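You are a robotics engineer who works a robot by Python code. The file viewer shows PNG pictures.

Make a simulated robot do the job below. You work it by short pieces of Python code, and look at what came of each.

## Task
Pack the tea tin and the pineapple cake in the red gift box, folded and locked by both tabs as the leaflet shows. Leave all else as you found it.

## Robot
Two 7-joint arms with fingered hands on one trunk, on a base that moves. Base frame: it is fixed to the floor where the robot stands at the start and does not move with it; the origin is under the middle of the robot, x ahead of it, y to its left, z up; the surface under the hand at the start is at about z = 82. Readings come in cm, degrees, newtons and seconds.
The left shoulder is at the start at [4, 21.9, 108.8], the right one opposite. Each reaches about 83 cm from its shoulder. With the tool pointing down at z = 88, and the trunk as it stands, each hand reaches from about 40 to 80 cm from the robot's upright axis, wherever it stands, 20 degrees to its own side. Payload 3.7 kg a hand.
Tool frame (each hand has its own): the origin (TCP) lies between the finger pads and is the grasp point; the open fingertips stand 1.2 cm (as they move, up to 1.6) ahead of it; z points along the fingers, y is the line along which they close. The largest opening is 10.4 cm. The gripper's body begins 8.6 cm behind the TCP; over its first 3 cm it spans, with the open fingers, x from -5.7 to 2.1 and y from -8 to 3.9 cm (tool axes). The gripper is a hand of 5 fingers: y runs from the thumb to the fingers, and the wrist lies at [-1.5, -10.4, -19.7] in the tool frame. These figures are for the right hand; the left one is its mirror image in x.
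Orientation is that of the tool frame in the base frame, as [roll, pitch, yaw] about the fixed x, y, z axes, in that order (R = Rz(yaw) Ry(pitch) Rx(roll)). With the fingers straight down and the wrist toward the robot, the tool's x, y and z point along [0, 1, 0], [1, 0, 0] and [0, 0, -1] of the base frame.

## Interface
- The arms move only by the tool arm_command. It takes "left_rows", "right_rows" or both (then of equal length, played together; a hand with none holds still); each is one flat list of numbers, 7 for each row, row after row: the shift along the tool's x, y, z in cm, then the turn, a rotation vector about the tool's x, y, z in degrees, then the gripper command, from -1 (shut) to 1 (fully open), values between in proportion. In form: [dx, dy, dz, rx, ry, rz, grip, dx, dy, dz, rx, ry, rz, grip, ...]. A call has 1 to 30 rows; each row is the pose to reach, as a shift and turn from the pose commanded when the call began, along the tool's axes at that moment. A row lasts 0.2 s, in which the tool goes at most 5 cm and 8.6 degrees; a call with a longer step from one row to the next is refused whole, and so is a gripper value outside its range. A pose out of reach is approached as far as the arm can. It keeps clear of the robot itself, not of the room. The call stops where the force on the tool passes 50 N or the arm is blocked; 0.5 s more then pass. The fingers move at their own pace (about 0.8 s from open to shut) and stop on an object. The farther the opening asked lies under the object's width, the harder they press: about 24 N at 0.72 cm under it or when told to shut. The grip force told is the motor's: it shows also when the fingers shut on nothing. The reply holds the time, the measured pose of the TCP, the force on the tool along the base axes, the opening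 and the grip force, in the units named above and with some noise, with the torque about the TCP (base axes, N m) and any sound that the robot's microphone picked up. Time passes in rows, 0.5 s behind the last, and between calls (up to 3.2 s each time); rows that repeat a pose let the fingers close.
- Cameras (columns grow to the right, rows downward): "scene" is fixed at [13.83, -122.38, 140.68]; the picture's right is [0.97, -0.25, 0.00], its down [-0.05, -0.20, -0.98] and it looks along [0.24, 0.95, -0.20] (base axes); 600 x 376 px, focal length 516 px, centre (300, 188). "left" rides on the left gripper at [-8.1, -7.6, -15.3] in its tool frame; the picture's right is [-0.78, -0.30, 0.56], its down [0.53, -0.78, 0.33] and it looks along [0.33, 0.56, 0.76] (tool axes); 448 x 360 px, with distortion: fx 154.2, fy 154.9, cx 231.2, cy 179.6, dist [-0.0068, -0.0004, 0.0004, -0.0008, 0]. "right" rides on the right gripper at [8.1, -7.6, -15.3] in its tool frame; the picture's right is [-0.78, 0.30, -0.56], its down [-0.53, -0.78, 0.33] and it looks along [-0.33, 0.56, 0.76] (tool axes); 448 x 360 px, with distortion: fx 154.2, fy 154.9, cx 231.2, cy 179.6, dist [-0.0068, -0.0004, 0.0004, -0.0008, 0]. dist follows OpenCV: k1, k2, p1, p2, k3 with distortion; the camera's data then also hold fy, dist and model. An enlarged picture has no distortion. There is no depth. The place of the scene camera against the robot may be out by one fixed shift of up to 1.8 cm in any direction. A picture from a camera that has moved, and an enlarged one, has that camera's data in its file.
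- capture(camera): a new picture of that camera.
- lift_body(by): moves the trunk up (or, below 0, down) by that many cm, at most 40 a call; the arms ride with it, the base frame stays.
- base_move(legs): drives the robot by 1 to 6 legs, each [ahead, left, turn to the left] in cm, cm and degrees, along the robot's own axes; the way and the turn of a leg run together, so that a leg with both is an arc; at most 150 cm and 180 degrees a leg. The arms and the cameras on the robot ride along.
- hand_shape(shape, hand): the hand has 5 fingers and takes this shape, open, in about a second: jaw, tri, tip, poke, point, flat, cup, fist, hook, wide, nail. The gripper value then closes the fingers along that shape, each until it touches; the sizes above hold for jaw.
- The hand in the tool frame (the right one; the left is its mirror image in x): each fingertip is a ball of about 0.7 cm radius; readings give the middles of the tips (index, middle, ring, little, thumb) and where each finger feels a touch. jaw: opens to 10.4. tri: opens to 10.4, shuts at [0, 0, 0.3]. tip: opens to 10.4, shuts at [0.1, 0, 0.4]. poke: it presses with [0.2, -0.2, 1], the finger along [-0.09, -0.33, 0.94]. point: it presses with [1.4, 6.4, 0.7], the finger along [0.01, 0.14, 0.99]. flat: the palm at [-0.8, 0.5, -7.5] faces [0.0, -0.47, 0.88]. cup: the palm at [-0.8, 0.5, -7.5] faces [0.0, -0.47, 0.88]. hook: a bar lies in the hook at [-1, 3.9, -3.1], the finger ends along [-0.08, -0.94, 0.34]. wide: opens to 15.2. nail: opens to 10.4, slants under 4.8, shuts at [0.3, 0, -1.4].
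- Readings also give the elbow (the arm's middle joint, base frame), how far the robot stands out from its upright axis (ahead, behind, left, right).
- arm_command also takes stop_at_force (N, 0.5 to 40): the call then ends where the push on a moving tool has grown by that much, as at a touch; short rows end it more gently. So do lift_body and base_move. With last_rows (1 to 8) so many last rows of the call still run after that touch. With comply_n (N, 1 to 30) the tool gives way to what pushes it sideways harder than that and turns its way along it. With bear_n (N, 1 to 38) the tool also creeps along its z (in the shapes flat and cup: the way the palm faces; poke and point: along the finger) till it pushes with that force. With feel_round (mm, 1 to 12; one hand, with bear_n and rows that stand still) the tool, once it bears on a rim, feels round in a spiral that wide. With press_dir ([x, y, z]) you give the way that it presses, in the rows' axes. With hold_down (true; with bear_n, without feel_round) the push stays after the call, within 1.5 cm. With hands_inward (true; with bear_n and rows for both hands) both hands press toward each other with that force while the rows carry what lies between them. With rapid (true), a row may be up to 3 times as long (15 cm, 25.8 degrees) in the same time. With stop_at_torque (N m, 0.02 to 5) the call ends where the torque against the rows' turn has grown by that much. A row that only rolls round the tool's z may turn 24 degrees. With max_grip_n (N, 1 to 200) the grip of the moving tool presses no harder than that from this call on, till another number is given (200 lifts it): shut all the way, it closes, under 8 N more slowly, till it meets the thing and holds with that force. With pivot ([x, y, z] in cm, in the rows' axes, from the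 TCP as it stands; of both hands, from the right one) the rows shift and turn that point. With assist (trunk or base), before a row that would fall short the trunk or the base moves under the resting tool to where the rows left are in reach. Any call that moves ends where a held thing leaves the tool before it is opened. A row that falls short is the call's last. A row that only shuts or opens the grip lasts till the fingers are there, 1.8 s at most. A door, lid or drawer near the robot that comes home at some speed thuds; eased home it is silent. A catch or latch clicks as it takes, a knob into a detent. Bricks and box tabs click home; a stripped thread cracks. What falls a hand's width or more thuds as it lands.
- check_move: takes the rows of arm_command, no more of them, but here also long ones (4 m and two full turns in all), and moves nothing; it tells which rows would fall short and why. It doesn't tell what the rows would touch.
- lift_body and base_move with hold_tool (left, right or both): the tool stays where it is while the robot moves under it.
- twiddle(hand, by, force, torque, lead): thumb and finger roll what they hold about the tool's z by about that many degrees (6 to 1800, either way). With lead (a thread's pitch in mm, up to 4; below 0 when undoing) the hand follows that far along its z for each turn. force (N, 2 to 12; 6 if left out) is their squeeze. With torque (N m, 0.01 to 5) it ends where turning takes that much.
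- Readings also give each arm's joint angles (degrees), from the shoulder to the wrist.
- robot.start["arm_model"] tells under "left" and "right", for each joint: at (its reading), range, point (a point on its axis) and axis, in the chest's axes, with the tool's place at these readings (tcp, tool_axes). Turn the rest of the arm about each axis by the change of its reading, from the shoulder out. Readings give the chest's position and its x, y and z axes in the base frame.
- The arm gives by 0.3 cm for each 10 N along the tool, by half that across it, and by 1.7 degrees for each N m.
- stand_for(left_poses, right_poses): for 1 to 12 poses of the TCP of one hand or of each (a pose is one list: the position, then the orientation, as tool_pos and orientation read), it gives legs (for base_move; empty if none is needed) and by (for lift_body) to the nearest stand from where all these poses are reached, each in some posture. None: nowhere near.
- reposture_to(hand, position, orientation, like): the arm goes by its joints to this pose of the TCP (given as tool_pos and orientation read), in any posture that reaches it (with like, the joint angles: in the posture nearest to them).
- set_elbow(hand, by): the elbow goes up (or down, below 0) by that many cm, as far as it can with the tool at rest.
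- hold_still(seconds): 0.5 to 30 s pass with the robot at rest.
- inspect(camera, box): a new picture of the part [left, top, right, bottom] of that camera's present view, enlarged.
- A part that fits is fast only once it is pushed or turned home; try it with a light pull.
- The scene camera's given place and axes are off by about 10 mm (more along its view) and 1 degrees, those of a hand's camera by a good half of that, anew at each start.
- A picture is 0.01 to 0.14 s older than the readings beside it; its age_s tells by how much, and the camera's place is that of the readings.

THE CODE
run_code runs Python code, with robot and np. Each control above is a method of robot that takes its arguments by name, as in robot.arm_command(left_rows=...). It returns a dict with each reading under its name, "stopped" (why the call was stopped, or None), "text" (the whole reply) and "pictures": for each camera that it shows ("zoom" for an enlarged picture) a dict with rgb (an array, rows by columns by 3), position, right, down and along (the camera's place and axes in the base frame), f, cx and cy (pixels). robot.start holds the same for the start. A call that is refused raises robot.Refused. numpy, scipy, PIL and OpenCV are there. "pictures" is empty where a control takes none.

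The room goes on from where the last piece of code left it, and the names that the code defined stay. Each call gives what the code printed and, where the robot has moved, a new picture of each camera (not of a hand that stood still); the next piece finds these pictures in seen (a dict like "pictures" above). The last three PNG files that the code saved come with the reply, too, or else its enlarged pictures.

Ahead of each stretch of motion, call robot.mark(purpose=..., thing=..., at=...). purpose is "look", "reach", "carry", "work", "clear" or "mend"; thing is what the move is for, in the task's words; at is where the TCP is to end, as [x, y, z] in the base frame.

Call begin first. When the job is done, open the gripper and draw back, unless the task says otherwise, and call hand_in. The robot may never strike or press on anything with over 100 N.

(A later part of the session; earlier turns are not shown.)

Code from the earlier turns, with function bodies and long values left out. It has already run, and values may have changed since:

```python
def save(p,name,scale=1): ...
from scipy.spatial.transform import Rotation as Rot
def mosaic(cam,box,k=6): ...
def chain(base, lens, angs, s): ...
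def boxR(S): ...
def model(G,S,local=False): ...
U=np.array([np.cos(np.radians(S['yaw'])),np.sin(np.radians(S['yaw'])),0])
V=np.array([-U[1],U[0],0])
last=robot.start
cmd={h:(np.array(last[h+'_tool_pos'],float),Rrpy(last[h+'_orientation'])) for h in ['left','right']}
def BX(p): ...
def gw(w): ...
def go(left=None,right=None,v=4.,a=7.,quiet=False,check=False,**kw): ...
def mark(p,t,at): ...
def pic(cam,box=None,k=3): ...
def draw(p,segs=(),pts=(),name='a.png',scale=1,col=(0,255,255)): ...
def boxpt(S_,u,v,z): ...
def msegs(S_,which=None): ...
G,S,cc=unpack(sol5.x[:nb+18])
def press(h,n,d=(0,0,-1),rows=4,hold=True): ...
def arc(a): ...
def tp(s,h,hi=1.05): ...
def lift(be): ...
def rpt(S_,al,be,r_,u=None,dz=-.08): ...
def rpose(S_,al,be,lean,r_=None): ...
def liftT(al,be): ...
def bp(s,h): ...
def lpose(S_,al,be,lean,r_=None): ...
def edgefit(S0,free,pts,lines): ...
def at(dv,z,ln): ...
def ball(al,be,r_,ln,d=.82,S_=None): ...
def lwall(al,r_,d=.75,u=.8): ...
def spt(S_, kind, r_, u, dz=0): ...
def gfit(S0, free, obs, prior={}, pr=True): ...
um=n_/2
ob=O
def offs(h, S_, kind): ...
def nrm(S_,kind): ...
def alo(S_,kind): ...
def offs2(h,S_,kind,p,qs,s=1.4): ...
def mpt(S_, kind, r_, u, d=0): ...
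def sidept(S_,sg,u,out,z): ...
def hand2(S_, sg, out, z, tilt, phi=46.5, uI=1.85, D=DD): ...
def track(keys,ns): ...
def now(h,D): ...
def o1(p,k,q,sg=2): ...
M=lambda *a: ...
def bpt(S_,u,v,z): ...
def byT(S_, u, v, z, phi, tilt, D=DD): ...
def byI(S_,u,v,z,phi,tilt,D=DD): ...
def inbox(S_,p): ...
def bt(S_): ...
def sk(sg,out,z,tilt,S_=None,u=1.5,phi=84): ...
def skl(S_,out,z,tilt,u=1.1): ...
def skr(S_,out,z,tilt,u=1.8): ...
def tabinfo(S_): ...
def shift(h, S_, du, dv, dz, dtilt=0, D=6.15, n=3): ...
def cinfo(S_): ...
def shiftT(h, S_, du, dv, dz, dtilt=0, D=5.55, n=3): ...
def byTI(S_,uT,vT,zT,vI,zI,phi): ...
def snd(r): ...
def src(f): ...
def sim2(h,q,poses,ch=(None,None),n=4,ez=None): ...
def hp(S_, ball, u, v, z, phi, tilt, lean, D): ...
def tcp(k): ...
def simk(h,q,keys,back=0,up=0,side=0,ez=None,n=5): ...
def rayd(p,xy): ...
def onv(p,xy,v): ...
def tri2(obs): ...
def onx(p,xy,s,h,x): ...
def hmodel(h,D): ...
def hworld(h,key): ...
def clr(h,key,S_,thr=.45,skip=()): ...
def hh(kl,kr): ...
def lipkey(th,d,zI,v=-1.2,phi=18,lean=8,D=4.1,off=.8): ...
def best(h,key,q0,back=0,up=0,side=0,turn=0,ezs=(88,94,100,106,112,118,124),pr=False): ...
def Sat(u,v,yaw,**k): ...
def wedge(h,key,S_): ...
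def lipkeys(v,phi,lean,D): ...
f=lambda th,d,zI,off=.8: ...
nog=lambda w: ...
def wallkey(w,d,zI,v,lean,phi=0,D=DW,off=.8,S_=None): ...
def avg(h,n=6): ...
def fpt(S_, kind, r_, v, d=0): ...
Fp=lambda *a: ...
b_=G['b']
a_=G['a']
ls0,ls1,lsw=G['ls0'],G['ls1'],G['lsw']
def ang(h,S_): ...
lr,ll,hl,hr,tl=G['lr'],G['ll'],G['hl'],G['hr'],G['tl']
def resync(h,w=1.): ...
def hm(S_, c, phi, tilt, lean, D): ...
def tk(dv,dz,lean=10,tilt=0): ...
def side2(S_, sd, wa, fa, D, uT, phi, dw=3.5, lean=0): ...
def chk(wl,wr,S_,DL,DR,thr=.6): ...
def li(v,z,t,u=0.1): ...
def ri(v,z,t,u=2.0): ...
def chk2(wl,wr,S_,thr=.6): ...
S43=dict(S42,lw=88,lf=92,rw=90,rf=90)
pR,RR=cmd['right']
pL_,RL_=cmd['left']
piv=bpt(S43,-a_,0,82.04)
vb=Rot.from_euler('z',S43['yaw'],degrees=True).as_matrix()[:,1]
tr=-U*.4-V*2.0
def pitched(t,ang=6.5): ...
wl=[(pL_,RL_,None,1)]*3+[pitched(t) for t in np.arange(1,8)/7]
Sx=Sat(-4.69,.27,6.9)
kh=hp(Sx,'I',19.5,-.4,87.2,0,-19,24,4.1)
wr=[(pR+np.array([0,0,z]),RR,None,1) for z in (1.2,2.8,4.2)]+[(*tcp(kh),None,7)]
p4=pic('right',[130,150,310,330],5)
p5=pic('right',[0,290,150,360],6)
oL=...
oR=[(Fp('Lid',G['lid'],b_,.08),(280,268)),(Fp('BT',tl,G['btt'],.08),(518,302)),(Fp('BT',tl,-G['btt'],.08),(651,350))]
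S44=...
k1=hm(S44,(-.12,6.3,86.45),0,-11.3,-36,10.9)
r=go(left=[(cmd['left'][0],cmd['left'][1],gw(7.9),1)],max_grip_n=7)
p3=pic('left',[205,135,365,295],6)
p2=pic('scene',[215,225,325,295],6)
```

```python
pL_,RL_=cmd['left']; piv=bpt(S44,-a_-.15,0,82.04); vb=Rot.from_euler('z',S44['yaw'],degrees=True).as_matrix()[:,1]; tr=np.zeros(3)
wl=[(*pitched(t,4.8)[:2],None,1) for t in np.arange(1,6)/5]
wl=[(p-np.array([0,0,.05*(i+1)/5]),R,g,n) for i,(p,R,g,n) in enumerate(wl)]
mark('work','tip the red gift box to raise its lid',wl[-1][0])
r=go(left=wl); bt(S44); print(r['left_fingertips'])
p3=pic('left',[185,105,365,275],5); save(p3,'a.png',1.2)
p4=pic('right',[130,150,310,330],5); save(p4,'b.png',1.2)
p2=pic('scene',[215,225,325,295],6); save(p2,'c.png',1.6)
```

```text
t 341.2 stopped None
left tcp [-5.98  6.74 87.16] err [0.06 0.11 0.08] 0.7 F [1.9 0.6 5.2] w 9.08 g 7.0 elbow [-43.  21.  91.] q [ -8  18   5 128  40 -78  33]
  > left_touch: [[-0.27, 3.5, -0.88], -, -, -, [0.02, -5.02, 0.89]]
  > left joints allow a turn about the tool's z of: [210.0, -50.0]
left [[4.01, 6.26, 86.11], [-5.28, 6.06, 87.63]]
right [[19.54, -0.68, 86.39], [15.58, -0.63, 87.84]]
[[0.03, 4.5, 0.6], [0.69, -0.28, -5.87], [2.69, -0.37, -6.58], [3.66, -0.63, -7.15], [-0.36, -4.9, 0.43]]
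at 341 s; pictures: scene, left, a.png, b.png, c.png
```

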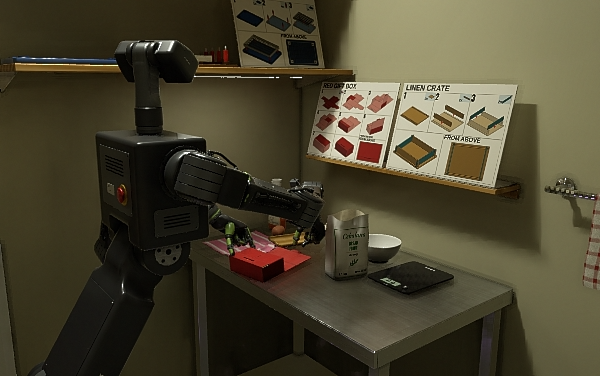

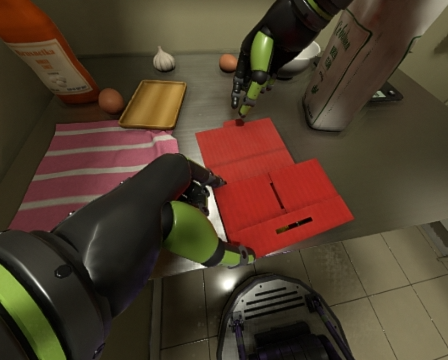

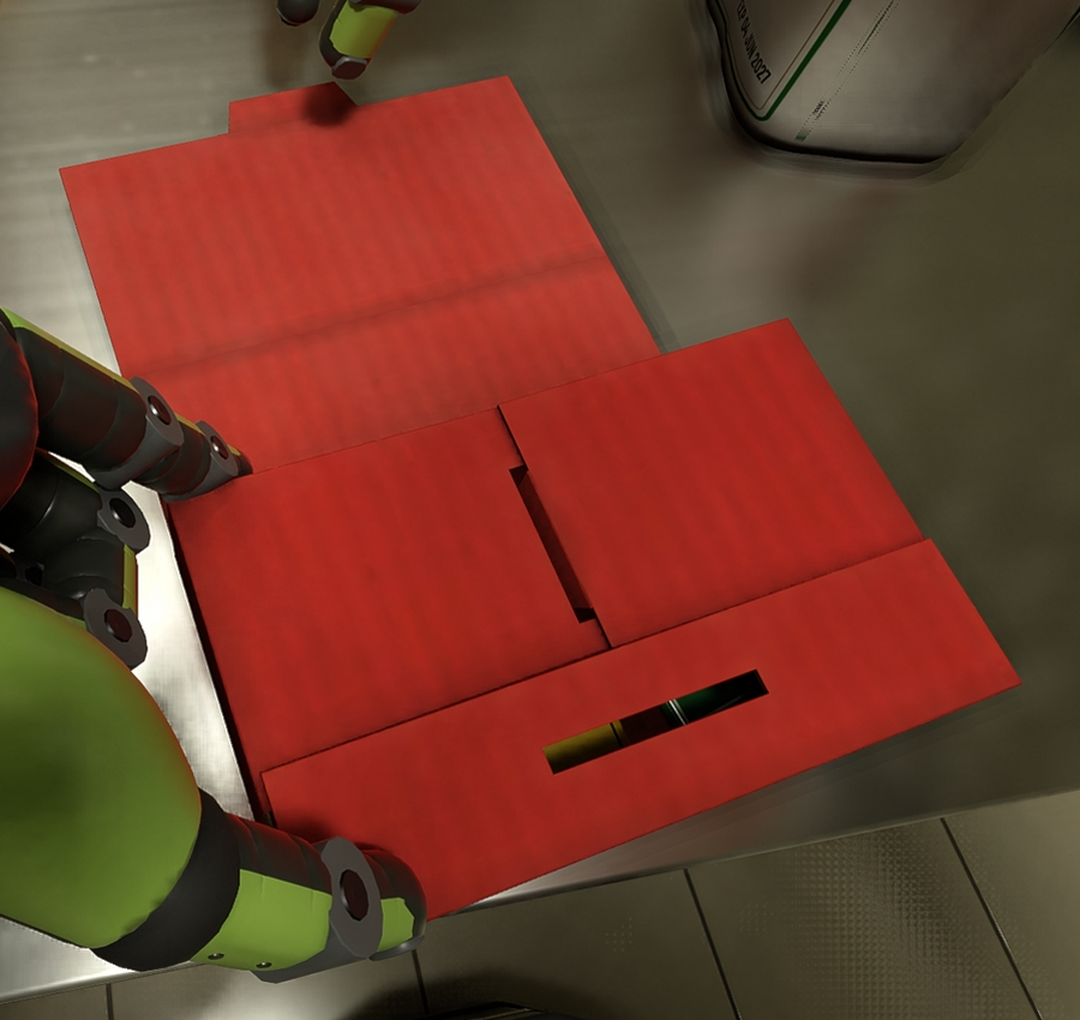

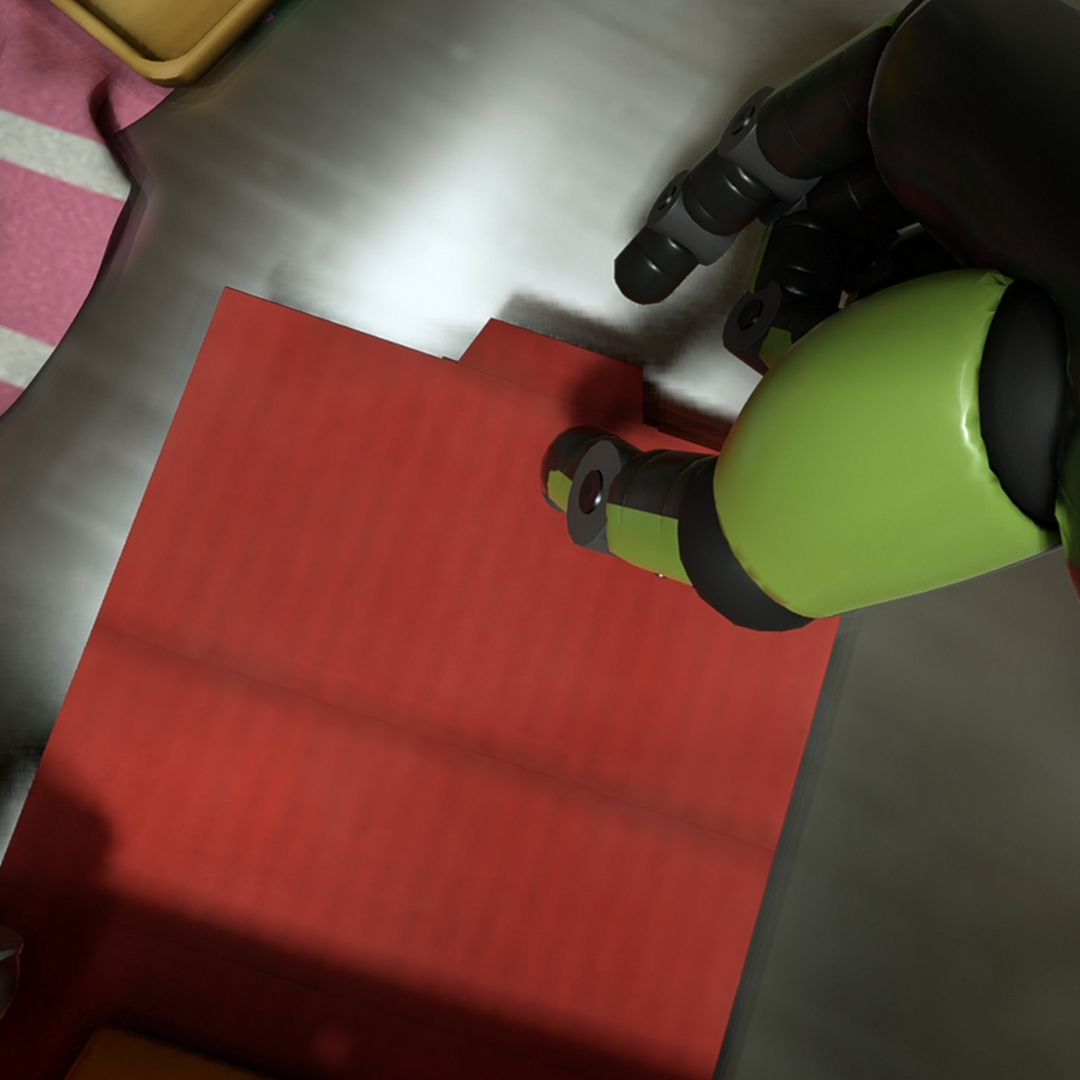

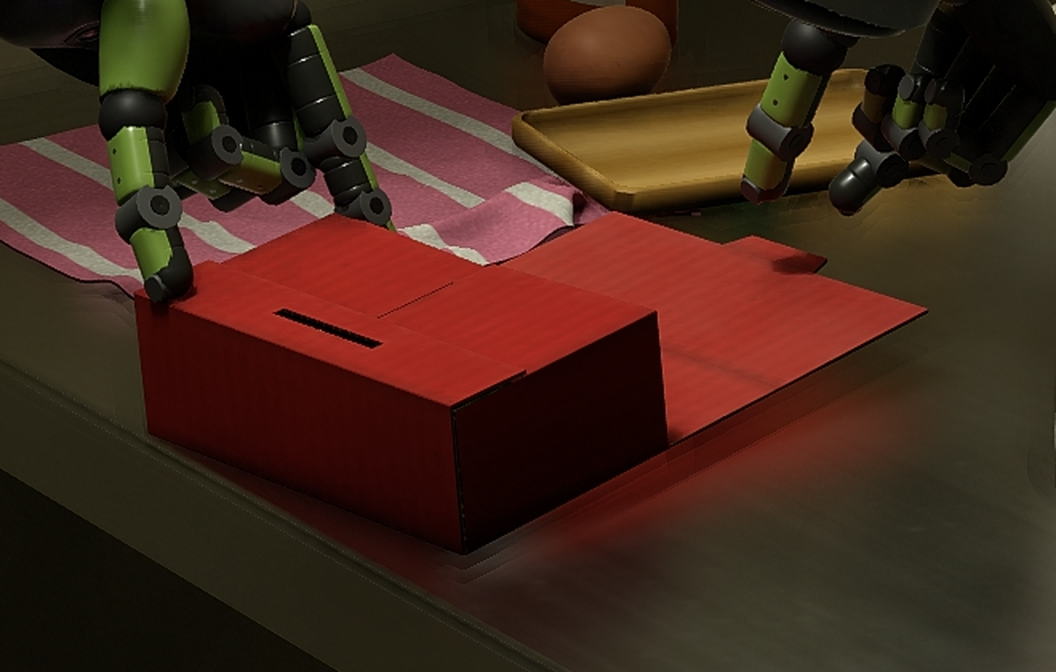

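```python
for f in [go,hp,hm,tcp,shift,shiftT,track,nog,now,resync,bt,ang,fpt,Fp,gfit,ob,pic,save,draw,msegs,chk2,simk,best,clr,hh,press,wallkey,mark,snd,gw,Sat,tri2]:
    try:
        src(f)
    except Exception as e:
        print('ERR',f,e)
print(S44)
```

```text
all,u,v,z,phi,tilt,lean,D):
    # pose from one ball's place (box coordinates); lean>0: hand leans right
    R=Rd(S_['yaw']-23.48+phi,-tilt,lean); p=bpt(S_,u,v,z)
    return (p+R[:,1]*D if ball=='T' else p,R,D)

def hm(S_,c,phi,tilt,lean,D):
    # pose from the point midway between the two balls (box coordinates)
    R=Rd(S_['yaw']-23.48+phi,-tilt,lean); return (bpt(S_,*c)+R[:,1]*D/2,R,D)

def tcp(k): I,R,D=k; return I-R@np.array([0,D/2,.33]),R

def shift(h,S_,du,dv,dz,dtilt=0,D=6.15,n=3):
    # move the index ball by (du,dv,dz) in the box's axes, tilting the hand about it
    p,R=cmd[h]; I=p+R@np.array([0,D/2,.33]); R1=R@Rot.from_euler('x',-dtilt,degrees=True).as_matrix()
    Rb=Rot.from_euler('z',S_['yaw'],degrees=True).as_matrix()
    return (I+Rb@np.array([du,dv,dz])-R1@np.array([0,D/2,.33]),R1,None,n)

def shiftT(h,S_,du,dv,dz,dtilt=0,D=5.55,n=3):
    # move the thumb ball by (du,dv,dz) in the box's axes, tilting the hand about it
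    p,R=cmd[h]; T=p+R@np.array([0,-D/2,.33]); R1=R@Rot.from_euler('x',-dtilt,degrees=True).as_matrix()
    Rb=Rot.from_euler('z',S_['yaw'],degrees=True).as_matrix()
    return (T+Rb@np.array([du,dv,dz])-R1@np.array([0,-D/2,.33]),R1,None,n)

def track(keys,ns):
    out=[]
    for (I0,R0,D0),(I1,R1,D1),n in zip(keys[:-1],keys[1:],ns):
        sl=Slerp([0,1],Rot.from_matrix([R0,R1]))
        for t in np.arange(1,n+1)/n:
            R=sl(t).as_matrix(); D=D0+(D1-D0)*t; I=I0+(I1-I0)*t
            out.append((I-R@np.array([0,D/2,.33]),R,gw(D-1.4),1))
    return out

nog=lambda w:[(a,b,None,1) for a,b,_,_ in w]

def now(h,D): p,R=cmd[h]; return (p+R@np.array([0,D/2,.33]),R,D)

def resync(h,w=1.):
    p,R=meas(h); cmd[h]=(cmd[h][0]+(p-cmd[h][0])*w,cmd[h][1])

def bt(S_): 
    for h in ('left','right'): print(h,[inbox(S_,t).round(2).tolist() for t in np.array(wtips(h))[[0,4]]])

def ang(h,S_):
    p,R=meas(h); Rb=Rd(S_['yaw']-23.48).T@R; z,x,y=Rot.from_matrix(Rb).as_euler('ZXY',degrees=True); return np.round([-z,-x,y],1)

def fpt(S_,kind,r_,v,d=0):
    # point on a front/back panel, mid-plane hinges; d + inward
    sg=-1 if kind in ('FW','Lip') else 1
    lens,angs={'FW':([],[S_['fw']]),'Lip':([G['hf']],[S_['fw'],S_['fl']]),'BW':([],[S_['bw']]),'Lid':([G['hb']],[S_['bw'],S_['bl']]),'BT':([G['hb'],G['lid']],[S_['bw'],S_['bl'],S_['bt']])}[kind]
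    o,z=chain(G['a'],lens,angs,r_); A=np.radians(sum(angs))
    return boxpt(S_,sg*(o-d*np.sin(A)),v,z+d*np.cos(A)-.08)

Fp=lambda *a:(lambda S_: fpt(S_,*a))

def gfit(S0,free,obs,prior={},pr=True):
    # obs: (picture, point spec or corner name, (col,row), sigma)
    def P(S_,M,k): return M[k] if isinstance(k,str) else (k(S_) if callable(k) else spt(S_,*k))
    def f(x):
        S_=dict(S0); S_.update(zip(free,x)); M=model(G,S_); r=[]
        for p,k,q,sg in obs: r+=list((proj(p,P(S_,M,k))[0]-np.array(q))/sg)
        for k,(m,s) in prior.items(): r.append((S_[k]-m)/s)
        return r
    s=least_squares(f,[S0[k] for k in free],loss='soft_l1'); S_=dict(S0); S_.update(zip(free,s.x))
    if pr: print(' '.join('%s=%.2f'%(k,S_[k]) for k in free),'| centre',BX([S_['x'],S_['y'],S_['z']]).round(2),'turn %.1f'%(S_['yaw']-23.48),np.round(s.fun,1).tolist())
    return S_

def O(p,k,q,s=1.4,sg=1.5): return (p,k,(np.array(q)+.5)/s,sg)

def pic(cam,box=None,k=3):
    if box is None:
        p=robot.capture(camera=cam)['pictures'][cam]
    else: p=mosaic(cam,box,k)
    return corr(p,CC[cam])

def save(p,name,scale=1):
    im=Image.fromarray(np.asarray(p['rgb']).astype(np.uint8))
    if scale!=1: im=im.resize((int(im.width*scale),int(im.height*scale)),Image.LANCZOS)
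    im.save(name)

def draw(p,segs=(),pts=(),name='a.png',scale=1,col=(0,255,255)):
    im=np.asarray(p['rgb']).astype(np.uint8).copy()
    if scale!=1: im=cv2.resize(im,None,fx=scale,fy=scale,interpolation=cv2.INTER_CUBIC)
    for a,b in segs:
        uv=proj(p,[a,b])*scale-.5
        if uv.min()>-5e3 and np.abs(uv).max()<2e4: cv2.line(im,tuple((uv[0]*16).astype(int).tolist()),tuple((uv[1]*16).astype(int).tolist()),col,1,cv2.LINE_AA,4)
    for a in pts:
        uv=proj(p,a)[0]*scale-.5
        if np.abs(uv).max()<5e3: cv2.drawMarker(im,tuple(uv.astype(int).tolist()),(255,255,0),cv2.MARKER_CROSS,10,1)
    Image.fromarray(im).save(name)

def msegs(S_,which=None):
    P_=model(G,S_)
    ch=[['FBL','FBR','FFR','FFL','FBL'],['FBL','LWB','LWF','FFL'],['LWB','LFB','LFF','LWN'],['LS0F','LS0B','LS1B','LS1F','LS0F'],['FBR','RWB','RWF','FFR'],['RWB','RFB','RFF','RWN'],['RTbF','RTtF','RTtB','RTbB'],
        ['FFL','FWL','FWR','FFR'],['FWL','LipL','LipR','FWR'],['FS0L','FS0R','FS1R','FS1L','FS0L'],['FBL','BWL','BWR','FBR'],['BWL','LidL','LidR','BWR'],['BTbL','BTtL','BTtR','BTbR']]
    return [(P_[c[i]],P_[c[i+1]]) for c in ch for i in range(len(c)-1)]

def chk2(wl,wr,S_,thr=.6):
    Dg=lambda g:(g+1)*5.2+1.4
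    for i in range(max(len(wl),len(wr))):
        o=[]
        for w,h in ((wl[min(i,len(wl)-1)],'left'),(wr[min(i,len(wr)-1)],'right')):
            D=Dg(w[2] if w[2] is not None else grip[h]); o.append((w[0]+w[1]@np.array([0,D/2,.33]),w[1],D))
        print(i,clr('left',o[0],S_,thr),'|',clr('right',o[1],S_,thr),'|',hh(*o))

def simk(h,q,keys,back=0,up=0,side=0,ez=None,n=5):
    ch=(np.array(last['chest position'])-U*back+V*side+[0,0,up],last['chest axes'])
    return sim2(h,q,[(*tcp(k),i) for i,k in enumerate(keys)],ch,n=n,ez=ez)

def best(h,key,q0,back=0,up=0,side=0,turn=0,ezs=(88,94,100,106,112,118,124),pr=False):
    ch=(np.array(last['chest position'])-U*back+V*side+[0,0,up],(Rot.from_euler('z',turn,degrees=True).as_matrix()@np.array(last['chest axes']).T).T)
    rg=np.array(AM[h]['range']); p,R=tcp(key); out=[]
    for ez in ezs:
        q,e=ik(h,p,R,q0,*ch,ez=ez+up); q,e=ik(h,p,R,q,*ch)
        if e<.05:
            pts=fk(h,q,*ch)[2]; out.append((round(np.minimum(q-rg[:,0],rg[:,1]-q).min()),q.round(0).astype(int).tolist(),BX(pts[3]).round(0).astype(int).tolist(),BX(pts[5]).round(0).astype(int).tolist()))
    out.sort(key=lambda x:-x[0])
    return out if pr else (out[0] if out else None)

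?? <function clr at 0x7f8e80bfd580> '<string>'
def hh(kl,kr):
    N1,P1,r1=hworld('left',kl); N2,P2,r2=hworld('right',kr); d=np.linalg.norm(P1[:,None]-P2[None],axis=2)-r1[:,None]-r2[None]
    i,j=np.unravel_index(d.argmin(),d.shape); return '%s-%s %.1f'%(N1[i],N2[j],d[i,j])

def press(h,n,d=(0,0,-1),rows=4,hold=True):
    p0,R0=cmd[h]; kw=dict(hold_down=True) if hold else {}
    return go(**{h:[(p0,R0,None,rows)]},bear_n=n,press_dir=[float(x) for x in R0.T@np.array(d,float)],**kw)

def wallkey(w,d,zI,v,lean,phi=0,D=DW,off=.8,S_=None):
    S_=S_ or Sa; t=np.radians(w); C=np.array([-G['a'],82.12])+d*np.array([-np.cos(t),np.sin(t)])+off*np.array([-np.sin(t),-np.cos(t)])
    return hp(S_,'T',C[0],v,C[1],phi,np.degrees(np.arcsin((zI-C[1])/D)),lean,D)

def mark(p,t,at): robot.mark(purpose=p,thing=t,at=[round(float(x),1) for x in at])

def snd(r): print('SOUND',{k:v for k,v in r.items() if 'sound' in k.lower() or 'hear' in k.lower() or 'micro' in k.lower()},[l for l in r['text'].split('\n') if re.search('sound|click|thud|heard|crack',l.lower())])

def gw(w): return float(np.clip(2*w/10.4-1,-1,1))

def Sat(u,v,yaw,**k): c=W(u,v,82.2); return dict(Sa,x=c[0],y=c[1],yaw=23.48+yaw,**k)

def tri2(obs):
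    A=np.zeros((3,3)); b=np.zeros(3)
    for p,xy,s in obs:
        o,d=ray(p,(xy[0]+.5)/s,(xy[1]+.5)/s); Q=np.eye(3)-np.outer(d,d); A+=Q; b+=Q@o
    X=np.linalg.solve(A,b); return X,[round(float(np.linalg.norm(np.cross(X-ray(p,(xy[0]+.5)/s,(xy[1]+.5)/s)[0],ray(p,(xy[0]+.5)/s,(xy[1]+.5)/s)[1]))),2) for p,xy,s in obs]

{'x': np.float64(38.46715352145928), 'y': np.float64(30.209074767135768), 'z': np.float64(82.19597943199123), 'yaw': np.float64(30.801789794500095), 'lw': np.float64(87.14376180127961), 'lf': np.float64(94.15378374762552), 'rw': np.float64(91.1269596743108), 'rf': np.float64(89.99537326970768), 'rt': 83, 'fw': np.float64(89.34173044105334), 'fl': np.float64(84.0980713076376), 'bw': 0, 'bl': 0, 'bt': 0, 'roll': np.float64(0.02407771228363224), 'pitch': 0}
at 341 s; pictures: none, as the robot has not moved
```

```python
src(go); src(boxpt); src(chain); src(bpt); src(inbox); src(ob); src(hworld)
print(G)
ps=pic('scene'); pl=pic('left'); pr_=pic('right')
save(ps,'a.png',1.6); save(pl,'b.png',2); save(pr_,'c.png',2)
```

```text
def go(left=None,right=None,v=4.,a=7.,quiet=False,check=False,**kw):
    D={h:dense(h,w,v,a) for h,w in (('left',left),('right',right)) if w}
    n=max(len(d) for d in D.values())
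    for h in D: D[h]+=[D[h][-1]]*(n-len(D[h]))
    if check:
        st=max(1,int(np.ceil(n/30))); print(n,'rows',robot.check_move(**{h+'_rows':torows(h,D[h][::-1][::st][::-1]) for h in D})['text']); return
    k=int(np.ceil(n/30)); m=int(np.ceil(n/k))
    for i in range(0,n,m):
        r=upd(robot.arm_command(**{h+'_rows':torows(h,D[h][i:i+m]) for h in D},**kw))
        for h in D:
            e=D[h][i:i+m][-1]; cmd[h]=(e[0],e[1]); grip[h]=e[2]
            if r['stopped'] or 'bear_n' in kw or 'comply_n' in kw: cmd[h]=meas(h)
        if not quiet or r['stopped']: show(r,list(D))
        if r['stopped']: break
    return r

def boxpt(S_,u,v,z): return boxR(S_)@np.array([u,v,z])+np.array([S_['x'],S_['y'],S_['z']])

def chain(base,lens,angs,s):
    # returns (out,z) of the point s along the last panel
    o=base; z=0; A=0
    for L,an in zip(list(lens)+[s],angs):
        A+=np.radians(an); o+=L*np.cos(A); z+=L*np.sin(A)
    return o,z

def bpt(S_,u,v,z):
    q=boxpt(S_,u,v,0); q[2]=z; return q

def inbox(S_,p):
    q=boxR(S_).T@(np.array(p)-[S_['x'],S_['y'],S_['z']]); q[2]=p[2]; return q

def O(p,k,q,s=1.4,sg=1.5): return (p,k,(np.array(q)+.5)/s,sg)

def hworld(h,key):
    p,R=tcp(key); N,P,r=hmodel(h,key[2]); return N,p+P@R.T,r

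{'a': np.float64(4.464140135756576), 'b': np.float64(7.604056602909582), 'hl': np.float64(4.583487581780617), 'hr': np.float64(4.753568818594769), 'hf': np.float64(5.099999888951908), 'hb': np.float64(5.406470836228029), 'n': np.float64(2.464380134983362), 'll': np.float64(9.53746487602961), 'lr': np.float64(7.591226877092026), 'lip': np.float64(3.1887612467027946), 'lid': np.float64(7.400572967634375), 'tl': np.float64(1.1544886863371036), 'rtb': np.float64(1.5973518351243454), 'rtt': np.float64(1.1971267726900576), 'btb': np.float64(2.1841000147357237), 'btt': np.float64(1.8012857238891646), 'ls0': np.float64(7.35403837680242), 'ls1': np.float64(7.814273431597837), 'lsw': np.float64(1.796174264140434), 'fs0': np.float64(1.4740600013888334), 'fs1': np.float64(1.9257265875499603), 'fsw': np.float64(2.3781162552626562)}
at 341 s; pictures: a.png, b.png, c.png
```

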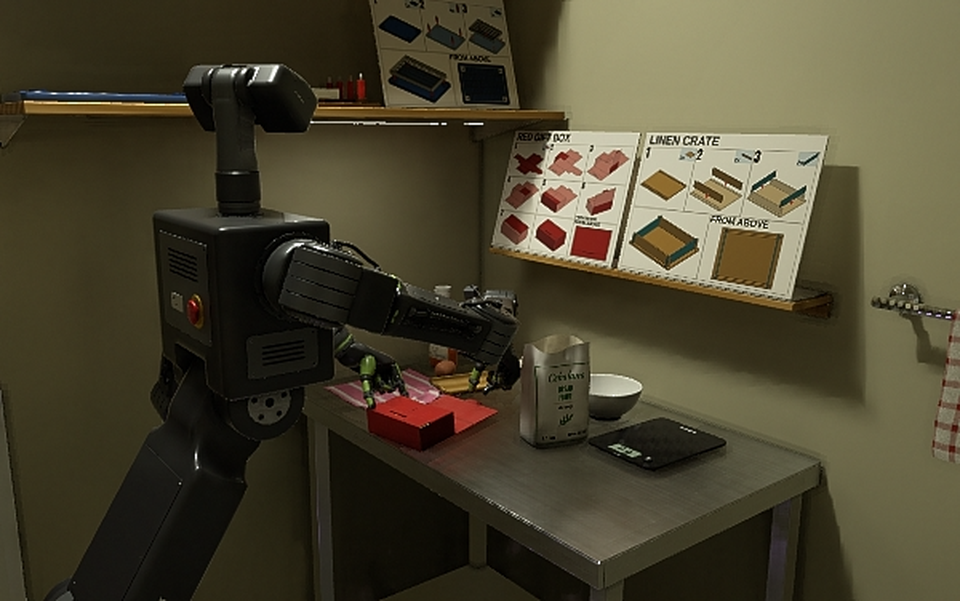

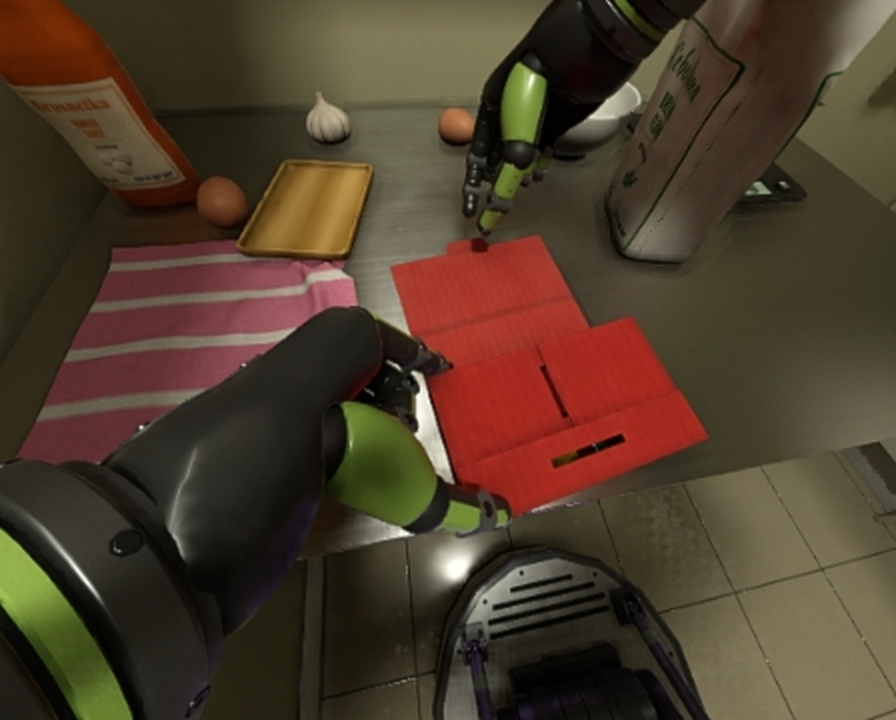

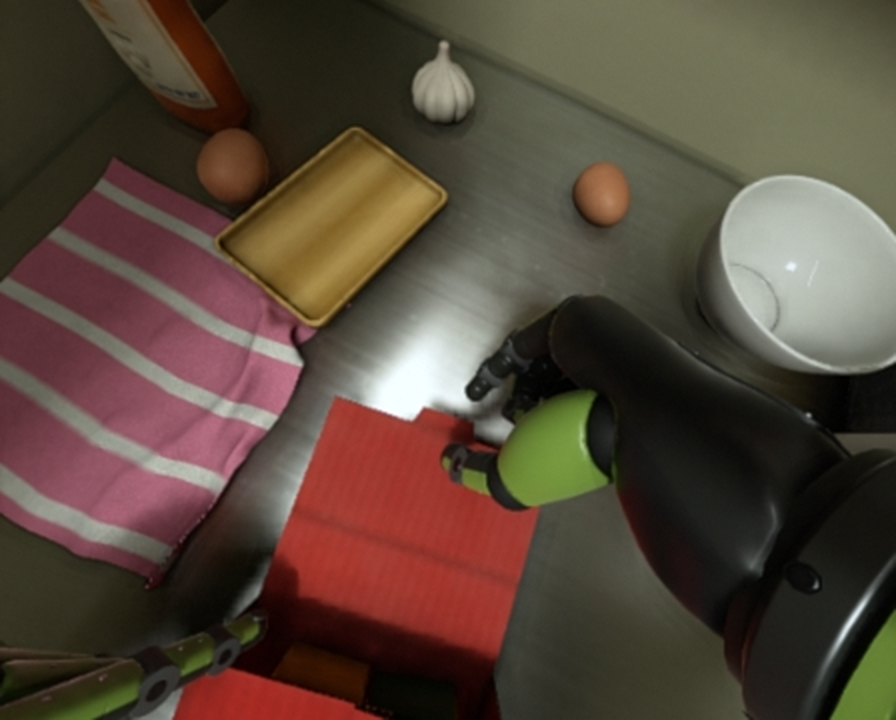

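```python
src(boxR); src(mosaic)
p5=pic('left',[180,100,370,270],4); p6=pic('right',[110,170,300,360],4)
save(p5,'a.png',1.3); save(p6,'b.png',1.3)
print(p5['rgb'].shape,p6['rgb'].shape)
p7=pic('scene',[215,225,325,290],6); save(p7,'c.png',1.5); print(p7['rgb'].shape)
```

```text
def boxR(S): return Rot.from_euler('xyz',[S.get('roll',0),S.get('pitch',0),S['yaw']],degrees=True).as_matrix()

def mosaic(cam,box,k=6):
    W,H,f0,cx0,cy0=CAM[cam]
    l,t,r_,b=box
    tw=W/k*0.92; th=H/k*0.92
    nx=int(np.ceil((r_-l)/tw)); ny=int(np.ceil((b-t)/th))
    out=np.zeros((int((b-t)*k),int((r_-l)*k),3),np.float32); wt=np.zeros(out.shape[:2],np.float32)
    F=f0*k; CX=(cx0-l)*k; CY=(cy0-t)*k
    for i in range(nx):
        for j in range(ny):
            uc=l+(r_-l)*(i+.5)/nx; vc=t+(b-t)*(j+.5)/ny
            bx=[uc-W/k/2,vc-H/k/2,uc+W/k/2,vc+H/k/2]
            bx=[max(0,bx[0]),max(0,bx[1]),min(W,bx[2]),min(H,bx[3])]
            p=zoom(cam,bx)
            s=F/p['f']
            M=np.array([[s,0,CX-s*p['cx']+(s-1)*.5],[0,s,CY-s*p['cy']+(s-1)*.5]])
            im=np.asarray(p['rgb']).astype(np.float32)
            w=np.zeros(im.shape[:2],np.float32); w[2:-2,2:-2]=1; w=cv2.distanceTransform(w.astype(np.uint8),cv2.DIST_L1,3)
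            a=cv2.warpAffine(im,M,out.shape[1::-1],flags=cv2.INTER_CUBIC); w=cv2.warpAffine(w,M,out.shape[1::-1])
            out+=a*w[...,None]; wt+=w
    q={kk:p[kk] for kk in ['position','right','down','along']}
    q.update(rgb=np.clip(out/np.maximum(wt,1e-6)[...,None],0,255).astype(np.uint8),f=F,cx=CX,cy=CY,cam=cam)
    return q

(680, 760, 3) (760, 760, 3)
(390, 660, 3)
at 341 s; pictures: a.png, b.png, c.png
```

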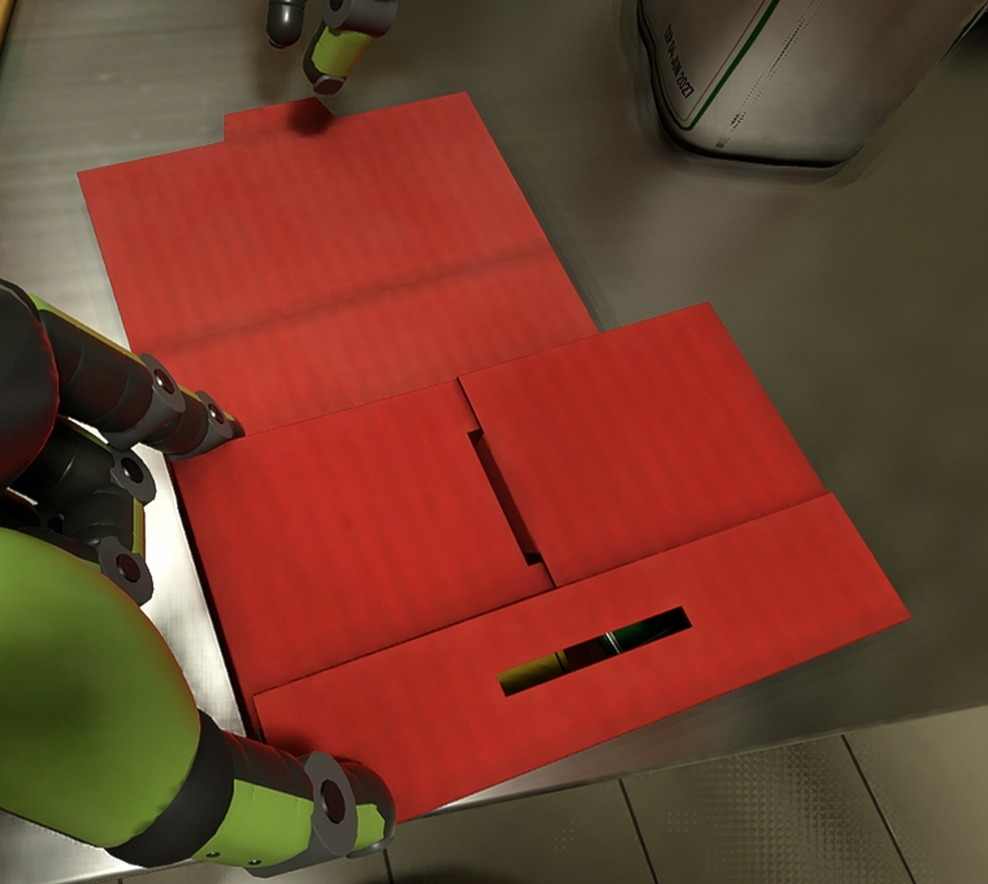

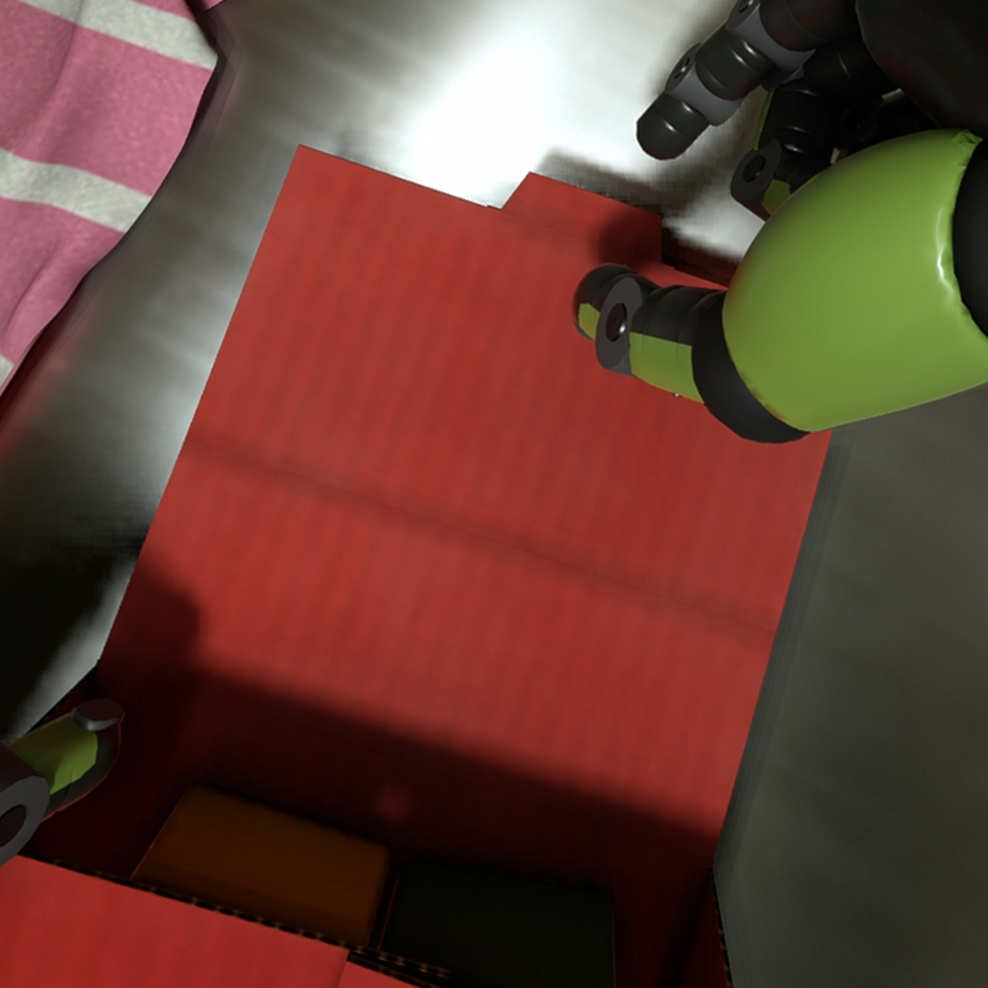

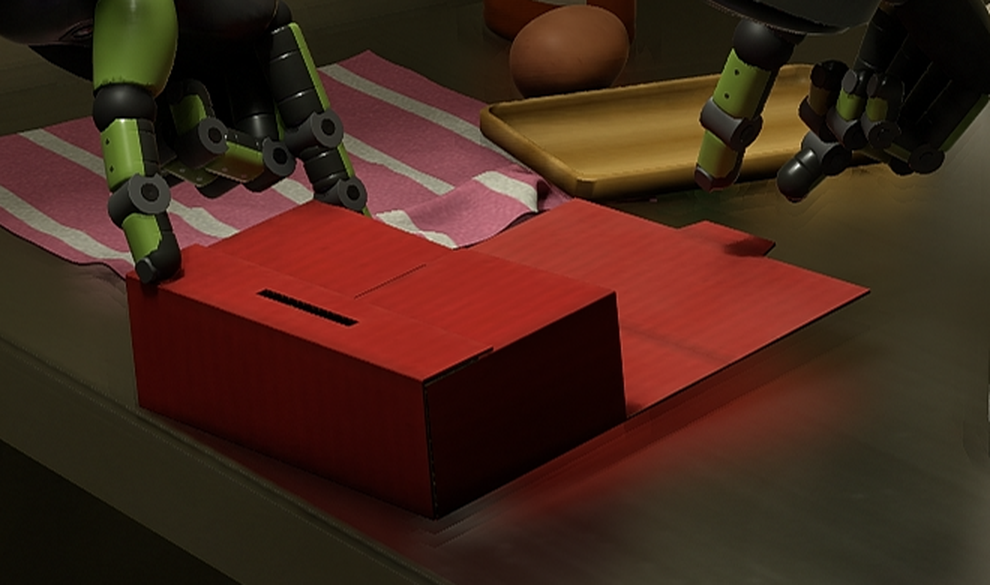

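```python
s=1.3
obs=[ob(p5,'LidL',(79,173),s),ob(p5,'LidR',(466,93),s),ob(p5,'BTtL',(225,114),s),ob(p5,'RWB',(709,303),s),ob(p5,'LipR',(832,493),s),ob(p5,'FWR',(911,617),s),ob(p5,'LipL',(254,695),s),
 ob(p6,'LidL',(300,145),s),ob(p6,'BTtL',(530,172),s),ob(p6,'BTtR',(661,214),s),
 ob(p7,'LidR',(870,291),1.5),ob(p7,'LidL',(577,198),1.5),ob(p7,'RWB',(616,293),1.5),ob(p7,'FWR',(423,381),1.5),ob(p7,'FFR',(433,517),1.5),ob(p7,'FFL',(139,406),1.5),ob(p7,'FBR',(627,419),1.5),ob(p7,'BTtR',(775,244),1.5),ob(p7,'BTtL',(705,221),1.5)]
S45=gfit(S44,['x','y','z','yaw','pitch','roll','bw','fw','fl'],obs)
for k in ['FFL','FFR','FBL','FBR','LidL','LidR','BTtL','BTtR','BTbL','BTbR']:
    print(k,BX(model(G,S45)[k]).round(2),inbox(S44,model(G,S45)[k]).round(2))
bt(S44); print(ang('left',S44),ang('right',S44))
print(last['text'][:1500])
```

```text
x=38.06 y=29.82 z=82.65 yaw=32.54 pitch=-6.76 roll=-0.31 bw=-0.54 fw=89.71 fl=93.56 | centre [-5.280e+00  5.000e-02  8.265e+01] turn 9.1 [1.5, -0.6, 2.3, -1.1, 2.4, 0.7, -0.3, 0.6, -0.0, 0.3, 1.2, -0.4, 0.2, -0.7, -3.5, -2.3, -4.2, -1.1, -4.0, 0.2, 0.7, 0.1, -0.1, 0.5, -2.2, -0.1, -1.0, -0.2, 1.5, 1.5, 1.2, -0.1, -1.0, 0.3, 0.4, 0.1, 0.6, 0.8]
FFL [-10.85   6.86  82.08] [-5.21  7.34 82.08]
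FFR [-8.46 -8.16 82.17] [-4.76 -7.86 82.17]
FBL [-2.1   8.26 83.13] [ 3.65  7.61 83.13]
FBR [ 0.29 -6.76 83.22] [ 4.11 -7.59 83.22]
LidL [10.48 10.27 84.52] [16.38  7.99 84.52]
LidR [12.86 -4.75 84.6 ] [16.83 -7.21 84.6 ]
BTtL [12.52  4.72 84.68] [17.7   2.23 84.68]
BTtR [13.09  1.16 84.7 ] [17.81 -1.37 84.7 ]
BTbL [11.33  4.91 84.55] [16.54  2.58 84.55]
BTbR [12.01  0.6  84.57] [16.67 -1.79 84.57]
left [[4.01, 6.26, 86.11], [-5.28, 6.06, 87.63]]
right [[19.54, -0.68, 86.39], [15.58, -0.63, 87.84]]
[ -0.1  -7.  -36.4] [ -0.6 -19.4  23.8]
clock: 341.2
left_tool_pos: [34.75, 35.67, 87.16]
left_orientation: [-171.3, 36.1, 125.9]
left_ft_force: [1.5, 1.3, 5.2]
left_ft_torque: [-0.14, 0.18, 0.0]
left_width: 9.08
left_gripper_force: 7.0
left_shape: tip
left_fingertips: [[0.03, 4.5, 0.6], [0.69, -0.28, -5.87], [2.69, -0.37, -6.58], [3.66, -0.63, -7.15], [-0.36, -4.9, 0.43]]
left_touch: [[-0.27, 3.5, -0.88], -, -, -, [0.02, -5.02, 0.89]]
left_joint angles: [-8.5, 18.2, 4.8, 127.8, 40.1, -77.9, 33.0]
left_elbow: [-4.87, 34.33, 91.13]
right_tool_pos: [54.15, 38.58, 87.44]
right_orientation: [-158.9, -22.4, 111.8]
right_ft_force: [0.7, 0.1, -0.2]
right_ft_torque: [0.0, 0.0, -0.02]
right_width: 2.62
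right_gripper_force: 0.1
right_shape: tip
right_fingertips: [[0.0, 2.03, 0.43], [-0.88, -0.41, -4.7], [-2.47, -0.63, -5.55], [-3.61, -0.86, -6.06], [0.03, -2.19, 0.39]]
right_joint angles: [68.0, -2.6, -74.4, 48.7, -115.9, 59.8, -126.5]
right_elbow: [44.74, 0.83, 109.91]
left joints allow a turn about the tool's z of: [210.0, -50.0]
trunk travel left (down, up): [-44.8, 2.3]
robot x, y, heading: [6.37, 4.75, 23.5]
stands out: [64.2, 30.8, 38.2, 27.4]
chest position: [6.66, 4.91, 121.23]
chest axes: [[0.9172, 0.3985, -0.0018], [-0.3985, 0.9172, -0.0013], [0.0012, 0.0019, 1.0]]
at 341 s; pictures: none, as the robot has not moved
```

```python
src(hmodel)
# flat frame with the same front-bottom edge
Ff=(model(G,S45)['FFL']+model(G,S45)['FFR'])/2
S46=dict(S45,pitch=0,roll=0,z=82.196,bw=0); c=Ff+boxR(S46)[:,0]*G['a']; S46.update(x=c[0],y=c[1])
print(BX([S46['x'],S46['y'],S46['z']]).round(2),S46['yaw']-23.48); bt(S46); print(ang('left',S46),ang('right',S46))
Hh=inbox(S46,fpt(S45,'BW',0,0)); Tt=inbox(S46,fpt(S45,'BT',G['tl'],0)); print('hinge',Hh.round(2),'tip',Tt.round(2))
def under(w,s=.9,tilt=-18,lean=24,D=5.5,H=Hh,L=13.96,fa=46,off=.8):
    T=np.array([H[0],H[2]])+L*np.array([np.cos(np.radians(w)),np.sin(np.radians(w))])
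    a=np.radians(max(fa,w)); f=np.array([np.cos(a),np.sin(a)]); n=np.array([-f[1],f[0]])
    C=T-off*n-s*f
    return hp(S46,'I',C[0],0,C[1],0,tilt,lean,D)
k0=now('right',4.1)
k1=hp(S46,'I',Tt[0]+1.5,0,84.3,0,-18,24,5.5); k2=hp(S46,'I',Tt[0]+.9,0,83.35,0,-18,24,5.5); k3=hp(S46,'I',Tt[0]-.05,0,83.2,0,-18,24,5.5)
arc=[under(w) for w in (9,15,22,30,38,44,47)]
for k in [k0,k1,k2,k3]+arc:
    N,P,r=hworld('right',k); Q=np.array([inbox(S46,p) for p in P]); i=np.argmin(Q[:,2]-r)
    print(inbox(S46,k[0]).round(2),N[i],(Q[i,2]-r[i]).round(2),clr('right',k,S46,.6),hh(now('left',9.4),k))
wr=track([k0,k1,k2,k3]+arc,[3,2,2,1,1,1,1,1,1,1])
go(right=wr,check=True)
print(simk('right',np.array(last['right_joint angles']),[k0,k1,k2,k3]+arc))
```

```text
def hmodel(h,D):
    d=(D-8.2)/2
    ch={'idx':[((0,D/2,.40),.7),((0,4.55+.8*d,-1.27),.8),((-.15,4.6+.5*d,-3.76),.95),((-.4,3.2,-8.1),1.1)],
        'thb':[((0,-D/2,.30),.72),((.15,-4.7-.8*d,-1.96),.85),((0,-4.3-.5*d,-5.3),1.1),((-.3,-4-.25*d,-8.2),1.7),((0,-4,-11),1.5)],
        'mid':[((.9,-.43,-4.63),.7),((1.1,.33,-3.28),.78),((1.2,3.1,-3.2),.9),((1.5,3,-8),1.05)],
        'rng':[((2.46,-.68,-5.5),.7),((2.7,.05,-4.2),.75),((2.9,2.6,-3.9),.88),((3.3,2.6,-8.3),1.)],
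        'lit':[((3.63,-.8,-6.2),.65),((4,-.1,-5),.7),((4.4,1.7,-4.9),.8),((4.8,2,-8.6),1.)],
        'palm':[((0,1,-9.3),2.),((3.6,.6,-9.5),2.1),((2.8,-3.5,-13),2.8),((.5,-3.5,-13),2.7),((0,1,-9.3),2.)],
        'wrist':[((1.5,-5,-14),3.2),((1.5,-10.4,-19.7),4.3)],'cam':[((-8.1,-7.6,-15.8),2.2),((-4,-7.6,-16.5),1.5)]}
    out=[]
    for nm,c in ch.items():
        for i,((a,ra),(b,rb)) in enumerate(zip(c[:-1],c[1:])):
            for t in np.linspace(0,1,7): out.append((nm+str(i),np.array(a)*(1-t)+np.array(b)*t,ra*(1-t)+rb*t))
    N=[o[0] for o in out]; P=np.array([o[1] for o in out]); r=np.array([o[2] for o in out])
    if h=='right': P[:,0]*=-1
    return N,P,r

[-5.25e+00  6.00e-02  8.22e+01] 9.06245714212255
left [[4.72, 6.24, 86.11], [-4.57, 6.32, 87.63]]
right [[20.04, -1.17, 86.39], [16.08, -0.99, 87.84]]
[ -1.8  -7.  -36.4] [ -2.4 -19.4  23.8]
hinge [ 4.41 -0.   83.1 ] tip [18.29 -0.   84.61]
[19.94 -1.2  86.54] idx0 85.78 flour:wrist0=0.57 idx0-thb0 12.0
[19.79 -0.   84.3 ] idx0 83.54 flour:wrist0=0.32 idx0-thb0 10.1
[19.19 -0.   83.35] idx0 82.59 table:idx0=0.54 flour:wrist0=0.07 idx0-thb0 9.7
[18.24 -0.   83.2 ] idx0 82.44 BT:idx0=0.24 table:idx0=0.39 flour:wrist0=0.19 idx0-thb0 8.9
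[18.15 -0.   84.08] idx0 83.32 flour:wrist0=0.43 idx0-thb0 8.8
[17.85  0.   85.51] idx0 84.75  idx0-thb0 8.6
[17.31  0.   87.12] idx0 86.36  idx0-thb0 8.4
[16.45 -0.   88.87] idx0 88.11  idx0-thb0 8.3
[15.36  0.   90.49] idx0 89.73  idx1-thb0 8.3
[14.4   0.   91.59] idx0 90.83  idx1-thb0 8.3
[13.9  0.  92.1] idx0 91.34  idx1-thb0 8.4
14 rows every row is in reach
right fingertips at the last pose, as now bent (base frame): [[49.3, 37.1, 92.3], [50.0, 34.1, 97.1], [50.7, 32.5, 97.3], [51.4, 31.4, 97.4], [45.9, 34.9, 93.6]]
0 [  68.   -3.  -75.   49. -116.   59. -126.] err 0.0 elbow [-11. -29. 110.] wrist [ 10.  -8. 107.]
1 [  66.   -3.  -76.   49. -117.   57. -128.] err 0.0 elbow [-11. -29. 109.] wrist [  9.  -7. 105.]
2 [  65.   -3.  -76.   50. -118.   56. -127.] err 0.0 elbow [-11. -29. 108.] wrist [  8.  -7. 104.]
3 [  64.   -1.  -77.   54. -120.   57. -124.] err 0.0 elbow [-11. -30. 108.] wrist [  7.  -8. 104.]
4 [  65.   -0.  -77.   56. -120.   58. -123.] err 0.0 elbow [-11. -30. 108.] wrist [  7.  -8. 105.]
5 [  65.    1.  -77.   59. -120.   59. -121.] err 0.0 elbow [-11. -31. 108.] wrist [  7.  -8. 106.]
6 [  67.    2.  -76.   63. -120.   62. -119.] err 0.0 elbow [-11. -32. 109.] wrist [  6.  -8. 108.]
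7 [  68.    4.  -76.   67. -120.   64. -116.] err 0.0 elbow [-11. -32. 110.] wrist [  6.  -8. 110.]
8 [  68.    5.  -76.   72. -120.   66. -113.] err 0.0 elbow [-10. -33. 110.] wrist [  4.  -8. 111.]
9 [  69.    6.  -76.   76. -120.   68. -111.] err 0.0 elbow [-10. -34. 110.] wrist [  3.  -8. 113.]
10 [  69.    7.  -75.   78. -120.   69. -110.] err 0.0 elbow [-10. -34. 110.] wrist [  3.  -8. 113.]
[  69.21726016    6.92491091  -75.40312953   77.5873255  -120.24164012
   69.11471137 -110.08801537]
at 341 s; pictures: scene
```

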